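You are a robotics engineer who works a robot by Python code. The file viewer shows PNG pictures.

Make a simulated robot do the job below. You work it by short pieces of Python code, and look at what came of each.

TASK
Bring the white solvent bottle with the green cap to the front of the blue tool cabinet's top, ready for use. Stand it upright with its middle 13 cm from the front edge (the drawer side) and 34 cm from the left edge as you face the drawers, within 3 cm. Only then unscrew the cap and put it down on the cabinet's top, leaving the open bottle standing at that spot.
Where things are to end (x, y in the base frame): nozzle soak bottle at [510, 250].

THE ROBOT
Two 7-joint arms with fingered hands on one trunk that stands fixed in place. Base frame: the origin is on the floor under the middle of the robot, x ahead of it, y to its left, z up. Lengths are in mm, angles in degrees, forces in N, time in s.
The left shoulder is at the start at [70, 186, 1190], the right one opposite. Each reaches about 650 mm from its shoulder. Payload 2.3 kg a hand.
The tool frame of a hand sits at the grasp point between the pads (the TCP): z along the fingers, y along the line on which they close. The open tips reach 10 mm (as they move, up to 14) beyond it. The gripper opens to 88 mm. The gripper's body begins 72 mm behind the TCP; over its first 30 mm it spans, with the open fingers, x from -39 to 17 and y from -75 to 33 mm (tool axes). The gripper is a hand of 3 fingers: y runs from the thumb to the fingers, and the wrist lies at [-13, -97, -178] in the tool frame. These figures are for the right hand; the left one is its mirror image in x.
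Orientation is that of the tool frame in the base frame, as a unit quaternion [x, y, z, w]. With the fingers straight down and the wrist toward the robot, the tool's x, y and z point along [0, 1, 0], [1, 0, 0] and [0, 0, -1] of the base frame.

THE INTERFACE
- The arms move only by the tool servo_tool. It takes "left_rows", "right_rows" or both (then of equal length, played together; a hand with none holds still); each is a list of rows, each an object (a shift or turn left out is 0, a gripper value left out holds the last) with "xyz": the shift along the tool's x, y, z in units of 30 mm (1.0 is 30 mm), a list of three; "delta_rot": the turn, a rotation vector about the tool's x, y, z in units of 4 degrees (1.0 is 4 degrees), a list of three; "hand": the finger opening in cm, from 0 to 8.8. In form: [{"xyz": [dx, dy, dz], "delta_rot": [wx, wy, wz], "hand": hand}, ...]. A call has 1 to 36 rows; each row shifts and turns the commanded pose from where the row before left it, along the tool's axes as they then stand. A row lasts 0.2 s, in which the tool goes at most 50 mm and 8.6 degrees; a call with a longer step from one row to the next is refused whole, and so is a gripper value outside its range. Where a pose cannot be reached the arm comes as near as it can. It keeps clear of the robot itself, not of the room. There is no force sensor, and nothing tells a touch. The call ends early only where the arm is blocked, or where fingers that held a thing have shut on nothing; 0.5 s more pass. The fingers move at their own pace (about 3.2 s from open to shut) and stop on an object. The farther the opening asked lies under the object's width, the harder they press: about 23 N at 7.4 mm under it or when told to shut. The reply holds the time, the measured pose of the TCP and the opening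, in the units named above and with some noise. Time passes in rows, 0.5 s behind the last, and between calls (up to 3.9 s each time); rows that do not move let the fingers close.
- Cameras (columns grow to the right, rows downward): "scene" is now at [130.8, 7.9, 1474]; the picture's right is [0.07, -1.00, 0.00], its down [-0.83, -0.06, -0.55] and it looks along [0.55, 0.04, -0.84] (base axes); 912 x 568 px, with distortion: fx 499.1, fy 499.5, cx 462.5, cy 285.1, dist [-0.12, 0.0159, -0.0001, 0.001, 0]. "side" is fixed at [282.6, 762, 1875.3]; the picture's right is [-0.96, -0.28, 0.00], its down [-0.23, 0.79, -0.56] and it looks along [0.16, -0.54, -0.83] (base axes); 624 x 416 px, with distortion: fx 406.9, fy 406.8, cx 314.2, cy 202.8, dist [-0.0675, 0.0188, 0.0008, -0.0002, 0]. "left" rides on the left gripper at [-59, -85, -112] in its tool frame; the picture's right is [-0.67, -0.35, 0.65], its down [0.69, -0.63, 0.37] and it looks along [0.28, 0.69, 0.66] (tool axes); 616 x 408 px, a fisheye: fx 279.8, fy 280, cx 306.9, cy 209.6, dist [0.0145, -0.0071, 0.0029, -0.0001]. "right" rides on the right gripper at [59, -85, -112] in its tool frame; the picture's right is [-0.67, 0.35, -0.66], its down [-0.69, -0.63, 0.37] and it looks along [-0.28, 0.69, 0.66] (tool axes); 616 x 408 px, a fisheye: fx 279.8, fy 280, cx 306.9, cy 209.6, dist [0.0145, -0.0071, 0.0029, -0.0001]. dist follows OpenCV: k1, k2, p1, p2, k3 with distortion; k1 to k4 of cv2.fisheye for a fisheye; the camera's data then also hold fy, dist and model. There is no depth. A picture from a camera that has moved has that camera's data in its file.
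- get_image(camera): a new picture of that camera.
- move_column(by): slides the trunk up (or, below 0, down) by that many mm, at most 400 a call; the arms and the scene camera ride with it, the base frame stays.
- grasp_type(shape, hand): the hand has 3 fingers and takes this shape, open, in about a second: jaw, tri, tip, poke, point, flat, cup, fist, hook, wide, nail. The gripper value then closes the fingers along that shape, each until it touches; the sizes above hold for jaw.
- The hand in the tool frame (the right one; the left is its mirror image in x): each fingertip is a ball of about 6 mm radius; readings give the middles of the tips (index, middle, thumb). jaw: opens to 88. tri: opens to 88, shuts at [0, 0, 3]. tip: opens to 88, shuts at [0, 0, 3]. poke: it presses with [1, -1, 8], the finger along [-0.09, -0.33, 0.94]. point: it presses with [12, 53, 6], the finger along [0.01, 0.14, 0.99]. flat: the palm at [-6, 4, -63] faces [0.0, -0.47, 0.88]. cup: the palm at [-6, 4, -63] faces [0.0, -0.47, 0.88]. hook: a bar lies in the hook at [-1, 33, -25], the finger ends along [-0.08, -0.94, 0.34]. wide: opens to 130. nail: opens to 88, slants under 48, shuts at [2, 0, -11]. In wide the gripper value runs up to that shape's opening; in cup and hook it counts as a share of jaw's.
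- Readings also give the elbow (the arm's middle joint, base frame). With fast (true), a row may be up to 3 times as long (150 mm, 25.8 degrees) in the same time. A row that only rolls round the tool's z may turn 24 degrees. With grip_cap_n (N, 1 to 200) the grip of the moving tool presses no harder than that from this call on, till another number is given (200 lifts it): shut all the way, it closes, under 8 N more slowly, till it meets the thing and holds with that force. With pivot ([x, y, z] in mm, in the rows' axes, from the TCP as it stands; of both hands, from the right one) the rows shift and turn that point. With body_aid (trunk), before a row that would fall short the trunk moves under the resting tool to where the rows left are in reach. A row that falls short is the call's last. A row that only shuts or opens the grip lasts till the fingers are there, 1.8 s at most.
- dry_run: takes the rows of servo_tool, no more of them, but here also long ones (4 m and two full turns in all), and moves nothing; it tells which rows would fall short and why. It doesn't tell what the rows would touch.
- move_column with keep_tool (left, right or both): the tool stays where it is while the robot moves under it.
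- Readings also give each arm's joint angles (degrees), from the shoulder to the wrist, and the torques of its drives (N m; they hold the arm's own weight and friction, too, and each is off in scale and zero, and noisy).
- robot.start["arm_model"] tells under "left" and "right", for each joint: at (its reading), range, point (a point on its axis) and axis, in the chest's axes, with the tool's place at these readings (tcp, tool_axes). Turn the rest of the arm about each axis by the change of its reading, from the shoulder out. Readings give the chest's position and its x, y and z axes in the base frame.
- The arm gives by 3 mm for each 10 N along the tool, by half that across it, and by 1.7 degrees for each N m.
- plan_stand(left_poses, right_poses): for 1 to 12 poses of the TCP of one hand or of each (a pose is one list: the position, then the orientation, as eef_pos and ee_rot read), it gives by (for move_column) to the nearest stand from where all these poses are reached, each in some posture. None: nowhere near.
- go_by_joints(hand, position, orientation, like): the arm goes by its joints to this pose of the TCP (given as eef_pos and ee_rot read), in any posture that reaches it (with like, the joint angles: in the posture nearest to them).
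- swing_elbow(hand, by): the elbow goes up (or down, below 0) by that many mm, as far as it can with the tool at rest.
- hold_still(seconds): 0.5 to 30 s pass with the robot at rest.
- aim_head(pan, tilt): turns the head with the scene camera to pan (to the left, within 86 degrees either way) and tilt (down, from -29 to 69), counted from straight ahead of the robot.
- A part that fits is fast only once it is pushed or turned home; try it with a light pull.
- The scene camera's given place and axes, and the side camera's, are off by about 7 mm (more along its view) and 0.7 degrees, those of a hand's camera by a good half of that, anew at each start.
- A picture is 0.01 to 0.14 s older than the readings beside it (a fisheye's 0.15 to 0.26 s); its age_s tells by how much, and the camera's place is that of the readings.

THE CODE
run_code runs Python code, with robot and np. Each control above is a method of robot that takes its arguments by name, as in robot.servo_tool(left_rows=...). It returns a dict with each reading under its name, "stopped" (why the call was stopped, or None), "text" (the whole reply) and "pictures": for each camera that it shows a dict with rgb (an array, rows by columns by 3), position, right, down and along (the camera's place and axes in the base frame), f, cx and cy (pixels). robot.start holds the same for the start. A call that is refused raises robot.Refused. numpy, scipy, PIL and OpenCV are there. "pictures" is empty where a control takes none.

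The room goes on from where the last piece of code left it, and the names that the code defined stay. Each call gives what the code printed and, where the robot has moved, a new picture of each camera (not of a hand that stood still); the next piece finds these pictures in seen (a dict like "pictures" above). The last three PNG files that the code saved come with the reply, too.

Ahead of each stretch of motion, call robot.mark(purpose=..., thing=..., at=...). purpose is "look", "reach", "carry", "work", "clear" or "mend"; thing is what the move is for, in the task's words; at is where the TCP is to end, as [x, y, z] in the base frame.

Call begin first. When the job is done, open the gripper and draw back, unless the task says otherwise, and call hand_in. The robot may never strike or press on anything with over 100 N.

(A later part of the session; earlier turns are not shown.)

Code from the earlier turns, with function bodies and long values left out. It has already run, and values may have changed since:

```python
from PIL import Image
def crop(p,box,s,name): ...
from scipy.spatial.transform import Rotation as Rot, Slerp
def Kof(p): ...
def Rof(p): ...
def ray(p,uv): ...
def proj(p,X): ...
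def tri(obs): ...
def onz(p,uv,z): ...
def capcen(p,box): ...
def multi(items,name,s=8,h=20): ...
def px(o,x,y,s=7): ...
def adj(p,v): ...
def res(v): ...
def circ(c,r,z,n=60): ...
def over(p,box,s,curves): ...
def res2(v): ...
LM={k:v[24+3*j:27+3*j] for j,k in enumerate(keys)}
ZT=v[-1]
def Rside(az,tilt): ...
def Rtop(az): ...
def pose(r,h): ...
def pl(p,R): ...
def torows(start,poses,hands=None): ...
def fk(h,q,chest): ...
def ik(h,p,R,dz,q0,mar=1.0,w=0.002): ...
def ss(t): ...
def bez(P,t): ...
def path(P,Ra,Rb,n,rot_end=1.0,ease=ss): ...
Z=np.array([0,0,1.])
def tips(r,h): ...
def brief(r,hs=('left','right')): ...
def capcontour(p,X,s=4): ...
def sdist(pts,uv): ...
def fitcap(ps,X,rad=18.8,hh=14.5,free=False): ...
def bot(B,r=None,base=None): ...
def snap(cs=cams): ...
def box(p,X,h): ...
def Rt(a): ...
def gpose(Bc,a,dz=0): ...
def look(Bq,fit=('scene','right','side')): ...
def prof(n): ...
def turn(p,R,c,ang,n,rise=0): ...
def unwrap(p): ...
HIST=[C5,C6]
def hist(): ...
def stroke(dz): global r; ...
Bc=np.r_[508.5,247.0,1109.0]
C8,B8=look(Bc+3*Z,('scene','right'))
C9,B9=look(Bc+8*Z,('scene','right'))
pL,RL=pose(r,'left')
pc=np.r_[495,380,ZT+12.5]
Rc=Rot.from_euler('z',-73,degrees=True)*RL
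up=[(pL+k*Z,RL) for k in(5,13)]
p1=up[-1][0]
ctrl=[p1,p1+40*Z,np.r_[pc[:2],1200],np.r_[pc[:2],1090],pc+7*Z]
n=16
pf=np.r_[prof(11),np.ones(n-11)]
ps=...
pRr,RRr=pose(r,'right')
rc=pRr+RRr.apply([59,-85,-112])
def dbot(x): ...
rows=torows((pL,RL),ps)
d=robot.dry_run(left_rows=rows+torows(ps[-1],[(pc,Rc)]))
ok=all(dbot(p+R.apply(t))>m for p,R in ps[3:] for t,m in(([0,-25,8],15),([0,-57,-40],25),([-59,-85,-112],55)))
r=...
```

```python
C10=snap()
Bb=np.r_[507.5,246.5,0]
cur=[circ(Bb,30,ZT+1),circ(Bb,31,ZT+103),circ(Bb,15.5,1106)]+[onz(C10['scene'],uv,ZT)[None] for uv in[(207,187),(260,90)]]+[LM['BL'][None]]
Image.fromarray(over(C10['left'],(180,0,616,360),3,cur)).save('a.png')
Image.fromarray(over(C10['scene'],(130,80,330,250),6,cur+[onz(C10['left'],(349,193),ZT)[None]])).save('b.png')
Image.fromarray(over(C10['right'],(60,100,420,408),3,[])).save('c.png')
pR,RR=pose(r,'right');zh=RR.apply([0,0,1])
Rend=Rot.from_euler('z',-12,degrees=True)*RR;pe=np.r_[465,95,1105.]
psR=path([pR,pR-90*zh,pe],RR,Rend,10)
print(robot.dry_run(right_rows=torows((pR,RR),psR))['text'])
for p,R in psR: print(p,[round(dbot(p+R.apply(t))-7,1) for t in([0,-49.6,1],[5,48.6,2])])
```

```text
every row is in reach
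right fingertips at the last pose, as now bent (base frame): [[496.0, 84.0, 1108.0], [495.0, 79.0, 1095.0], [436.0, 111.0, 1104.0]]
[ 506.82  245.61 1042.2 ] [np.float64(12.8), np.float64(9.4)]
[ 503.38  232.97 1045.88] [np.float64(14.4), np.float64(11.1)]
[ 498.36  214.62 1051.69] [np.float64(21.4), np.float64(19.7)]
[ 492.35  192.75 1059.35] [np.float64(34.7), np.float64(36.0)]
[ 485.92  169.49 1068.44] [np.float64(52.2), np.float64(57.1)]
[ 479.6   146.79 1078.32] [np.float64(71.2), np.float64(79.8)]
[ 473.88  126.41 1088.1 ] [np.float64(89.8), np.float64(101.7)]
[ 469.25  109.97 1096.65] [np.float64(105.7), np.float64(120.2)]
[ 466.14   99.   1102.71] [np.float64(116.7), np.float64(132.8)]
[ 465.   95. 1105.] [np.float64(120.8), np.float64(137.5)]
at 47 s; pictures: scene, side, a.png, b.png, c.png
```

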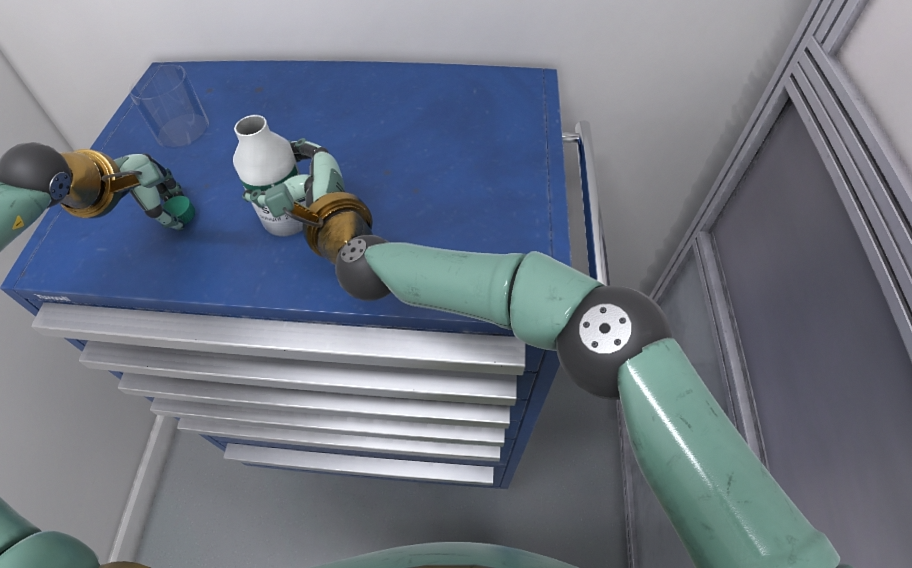

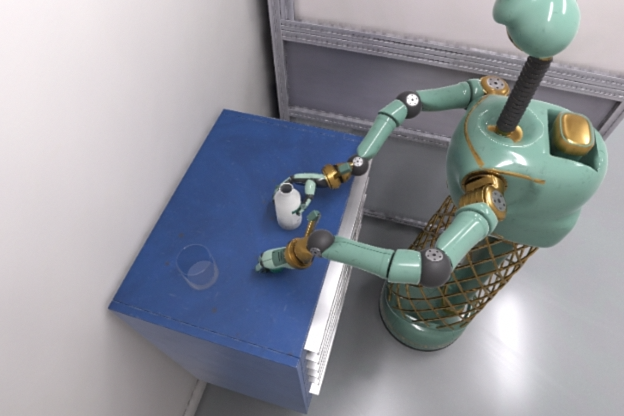

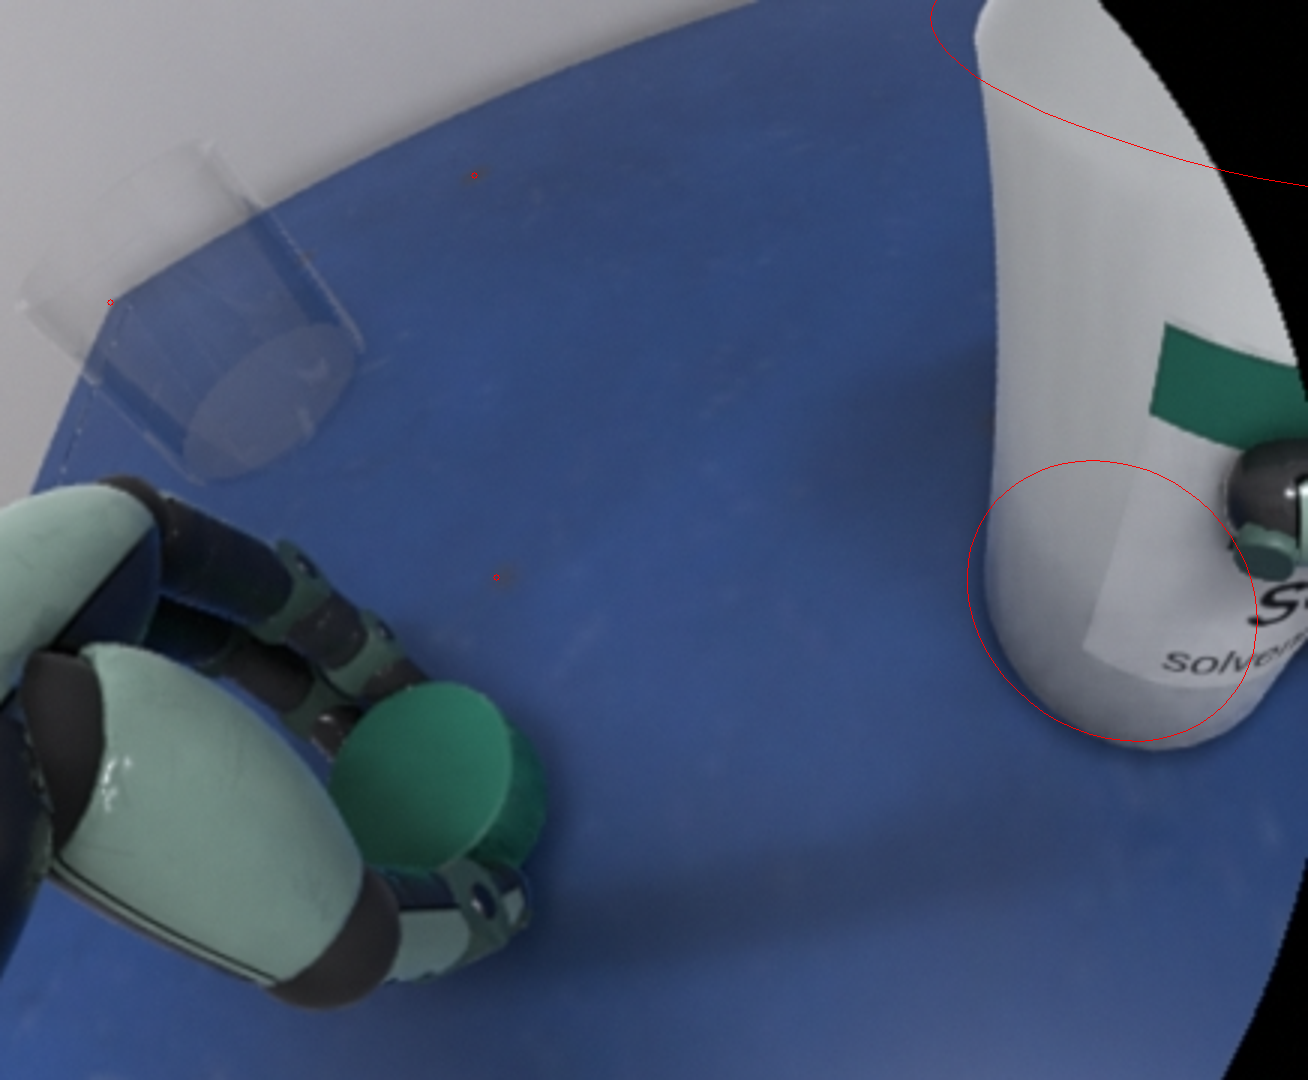

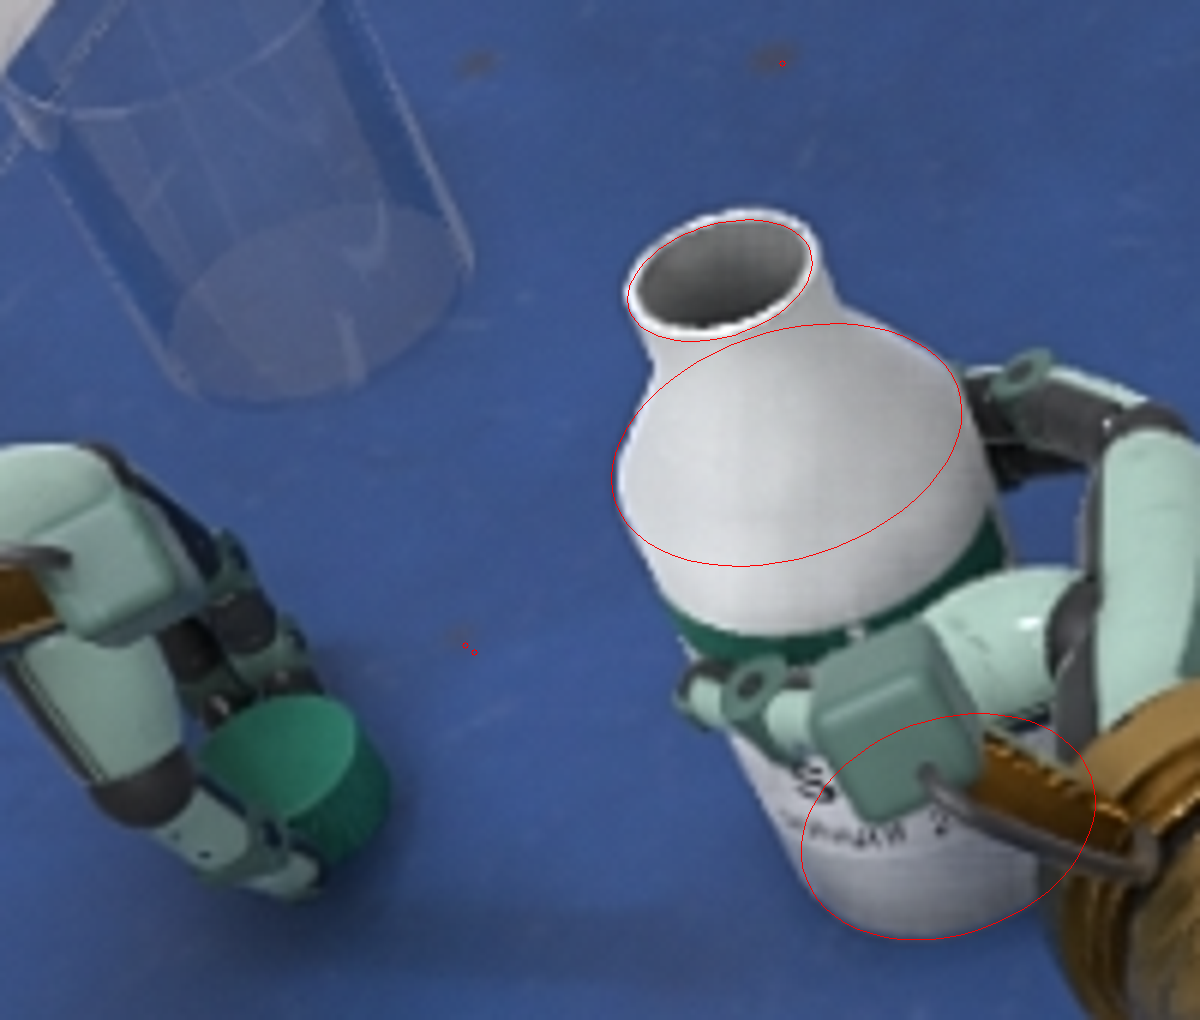

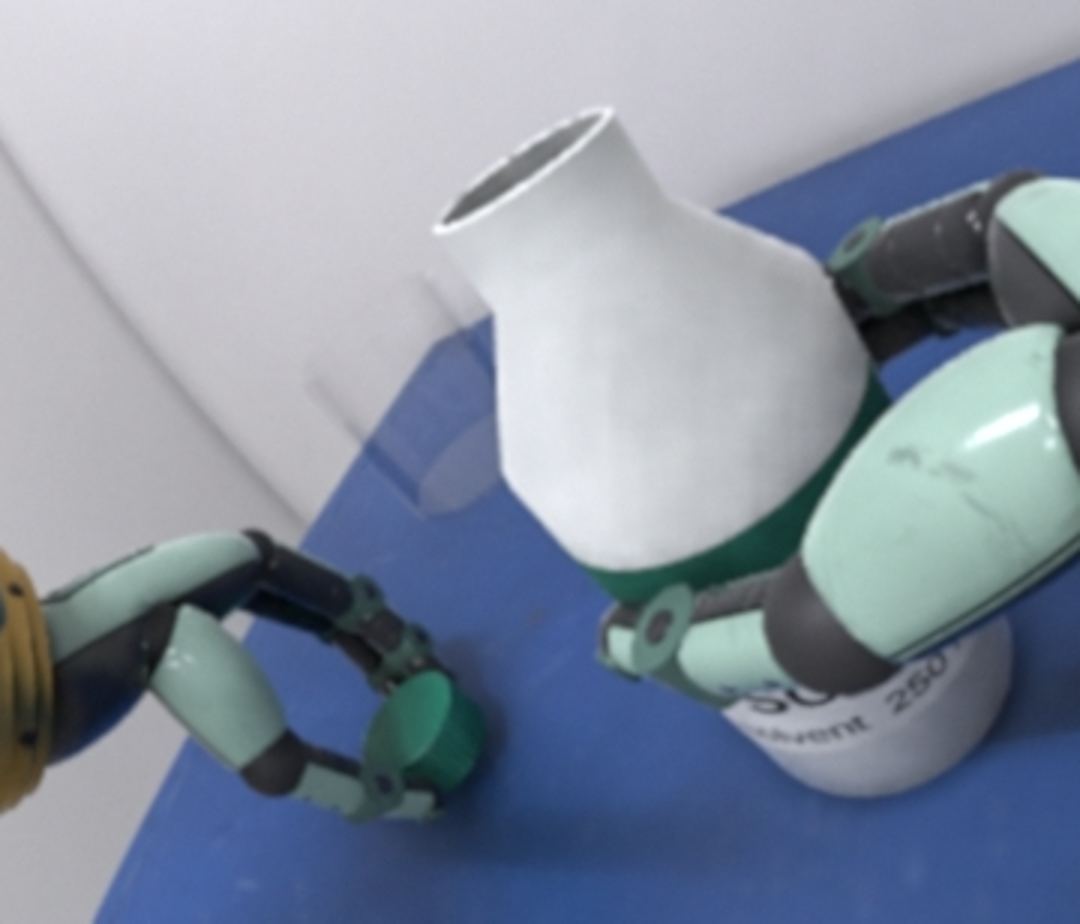

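```python
pL,RL=pose(r,'left');pc=np.r_[pL[:2],980.0]
robot.mark(purpose='carry',thing='green cap',at=[float(x) for x in pc])
r=robot.servo_tool(left_rows=torows((pL,RL),[(pL+(pc-pL)*s,RL) for s in(.6,1)]));brief(r,['left'])
pL,RL=pose(r,'left');ple=np.r_[470,400,1130.]
robot.mark(purpose='clear',thing='green cap and open bottle',at=[float(x) for x in ple])
r=robot.servo_tool(left_rows=[{'hand':5.8}],right_rows=[{'hand':8.8}]);brief(r)
```

```text
t 47.5 stopped None chest [5.3, 3.0, 1131.5]
left [496.3 381.2 983.3] yaz 25.0 yel 0.2 zel -77.3 w 29.7 [[-4.4, 22.8, 3.5], [9.9, 20.6, 3.3], [-1.5, -20.2, 1.0]] 
   q [125.1, 65.7, 46.0, 79.7, 90.5, 44.4, -135.9] tq [3.07, -2.95, 2.25, -0.87, 0.05, -0.13, 0.0]
t 49.7 stopped None chest [5.4, 3.3, 1131.5]
left [496.7 381.4 983.6] yaz 25.1 yel 0.4 zel -77.3 w 60.4 [[-5.3, 34.7, 4.7], [9.1, 36.6, 4.1], [-0.1, -36.5, 2.2]] 
   q [125.2, 65.7, 45.9, 79.9, 90.2, 44.3, -135.7] tq [3.17, -2.52, 1.38, 0.26, 0.2, 0.06, 0.1]
right [ 508.5  248.5 1041.2] yaz -15.1 yel 0.1 zel -14.6 w 82.4 [[4.5, 47.8, 3.8], [-8.4, 50.7, 3.2], [-0.1, -51.3, 1.1]] 
   q [93.9, -21.7, 65.0, 52.6, 12.1, 33.0, 7.4] tq [6.2, -0.13, 2.07, -1.1, -0.21, 0.17, -0.01]
at 50 s; pictures: scene, right, left, side
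```

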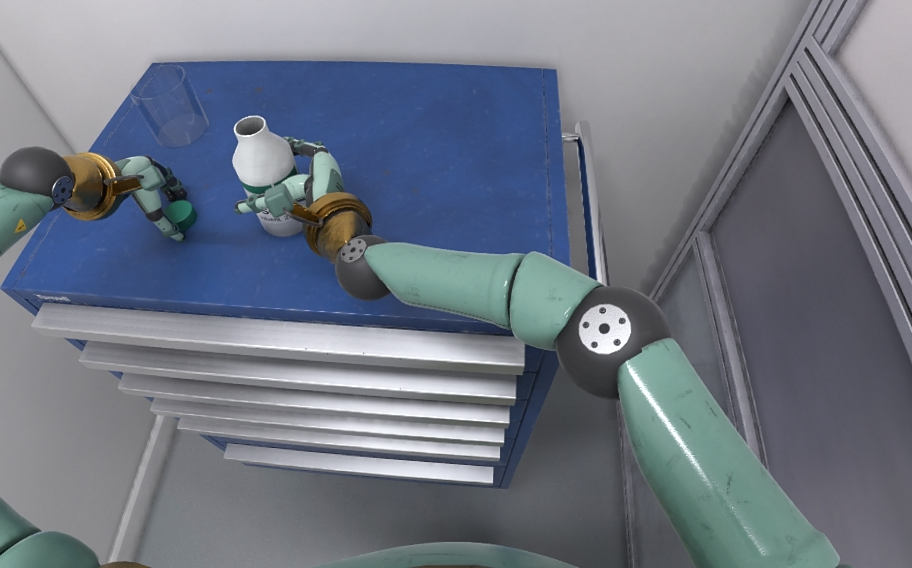

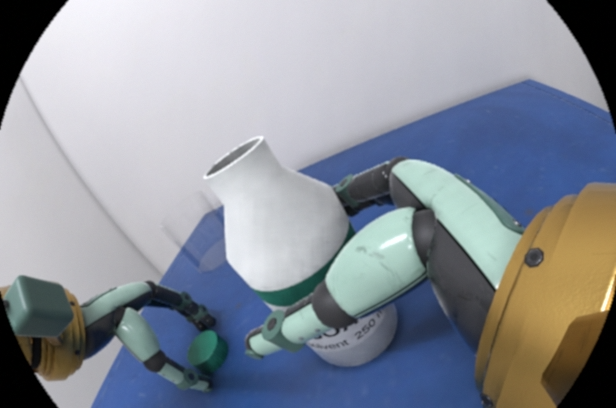

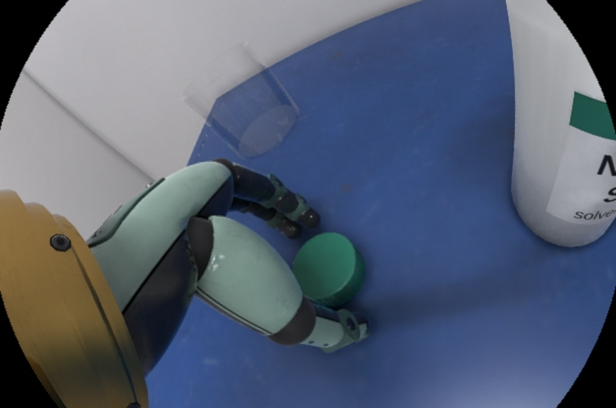

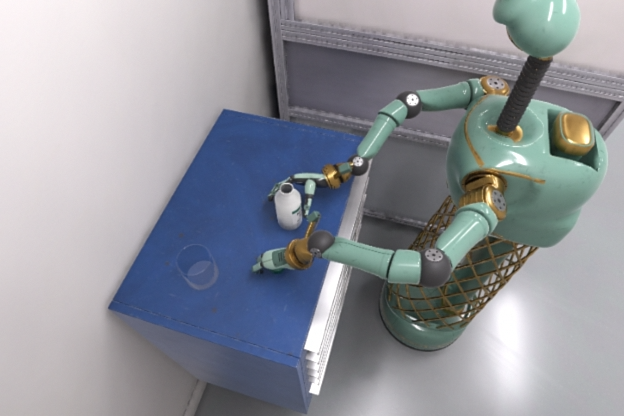

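```python
pL,RL=pose(r,'left');pR,RR=pose(r,'right');zh=RR.apply([0,0,1])
psL=path([pL,pL+90*Z,ple],RL,RL,10)
psR=path([pR,pR-90*zh,pe],RR,Rot.from_euler('z',-12,degrees=True)*RR,10)
lr=torows((pL,RL),psL,[5.8,5.8,6.2,7,8,8.8,8.8,8.8,8.8,8.8]);rr=torows((pR,RR),psR)
d=robot.dry_run(left_rows=lr,right_rows=rr);print(d['text'])
if d['text'].startswith('every'):
    robot.mark(purpose='clear',thing='green cap and open bottle',at=[float(x) for x in ple])
    r=robot.servo_tool(left_rows=lr,right_rows=rr);brief(r)
    C11=snap()
    print('cap',fitcap([C11['scene'],C11['left']],np.r_[496,381,983.]))
    Bb=np.r_[507,246,0]
    cur=[circ(Bb,30,ZT+1),circ(Bb,31,ZT+103),circ(Bb,15.5,1107)]
    Image.fromarray(np.hstack([over(C11['scene'],(150,95,320,265),5,cur),over(C11['side'],(245,160,330,245),10,cur)])).save('a.png')
```

```text
every row is in reach
left fingertips at the last pose, as now bent (base frame): [[503.0, 409.0, 1125.0], [499.0, 422.0, 1122.0], [436.0, 384.0, 1126.0]]
right fingertips at the last pose, as now bent (base frame): [[509.0, 78.0, 1109.0], [509.0, 74.0, 1095.0], [419.0, 120.0, 1104.0]]
t 52.9 stopped None chest [5.0, 3.5, 1131.7]
left [ 468.2  399.8 1127.1] yaz 25.2 yel 0.2 zel -77.3 w 81.7 [[-4.9, 50.3, 2.1], [9.9, 48.7, 3.5], [0.3, -50.3, 0.7]] 
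   q [143.3, 61.5, 53.1, 66.2, 100.6, 71.1, -151.0] tq [4.08, -5.15, 2.63, -0.39, 0.0, -0.33, 0.1]
right [ 464.9   96.5 1103.6] yaz -27.0 yel 0.2 zel -15.0 w 82.4 [[4.5, 47.8, 3.8], [-8.4, 50.7, 3.2], [-0.1, -51.3, 1.1]] 
   q [114.8, 12.7, 67.5, 113.8, 19.0, 65.1, 11.9] tq [6.05, 0.98, 2.83, -0.51, -0.43, 0.36, 0.01]
cap (array([492.28, 378.72, 987.59]), np.float64(0.45273415129635564))
at 54 s; pictures: scene, right, left, side, a.png
```

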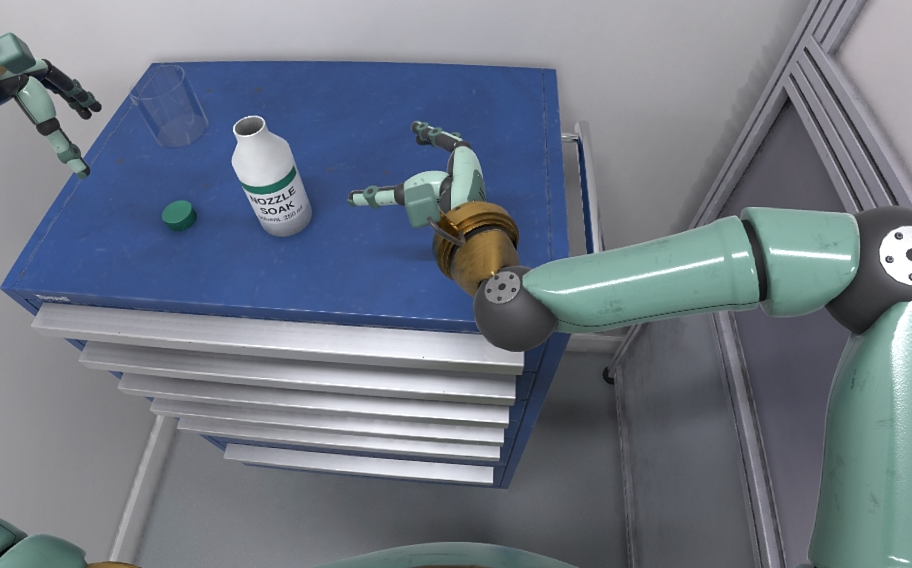

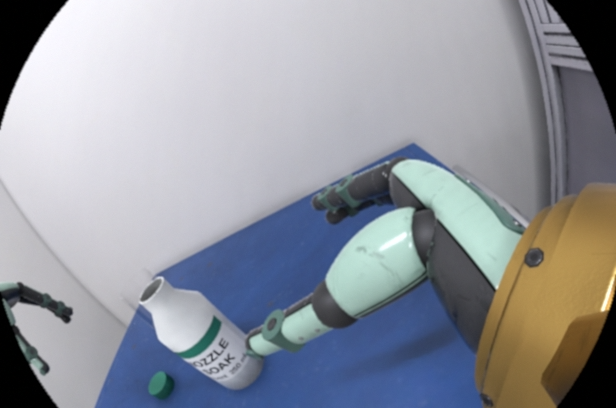

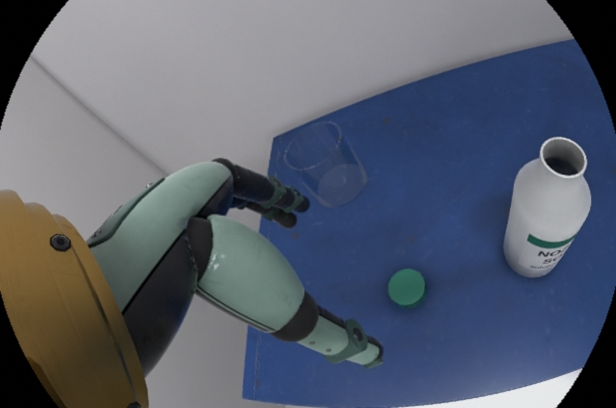

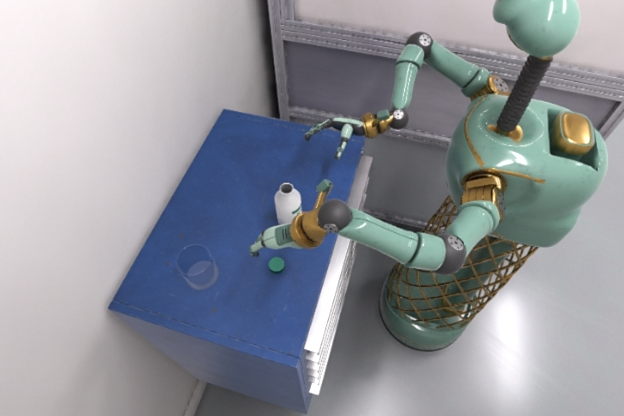

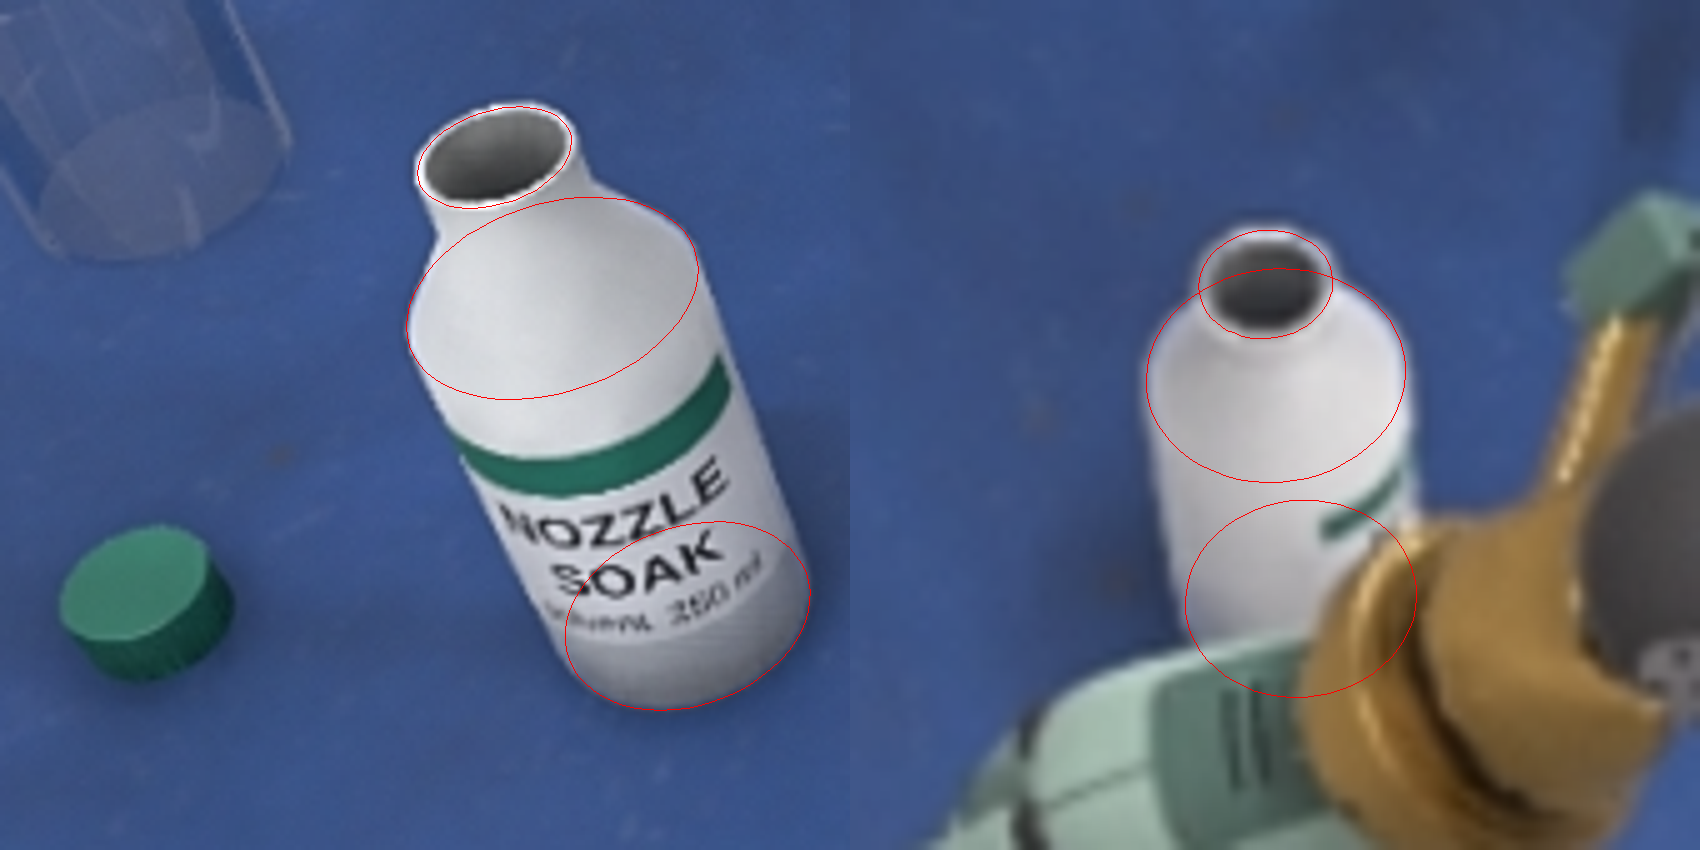

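Request:
hand_in()

```text
Handed in.
```

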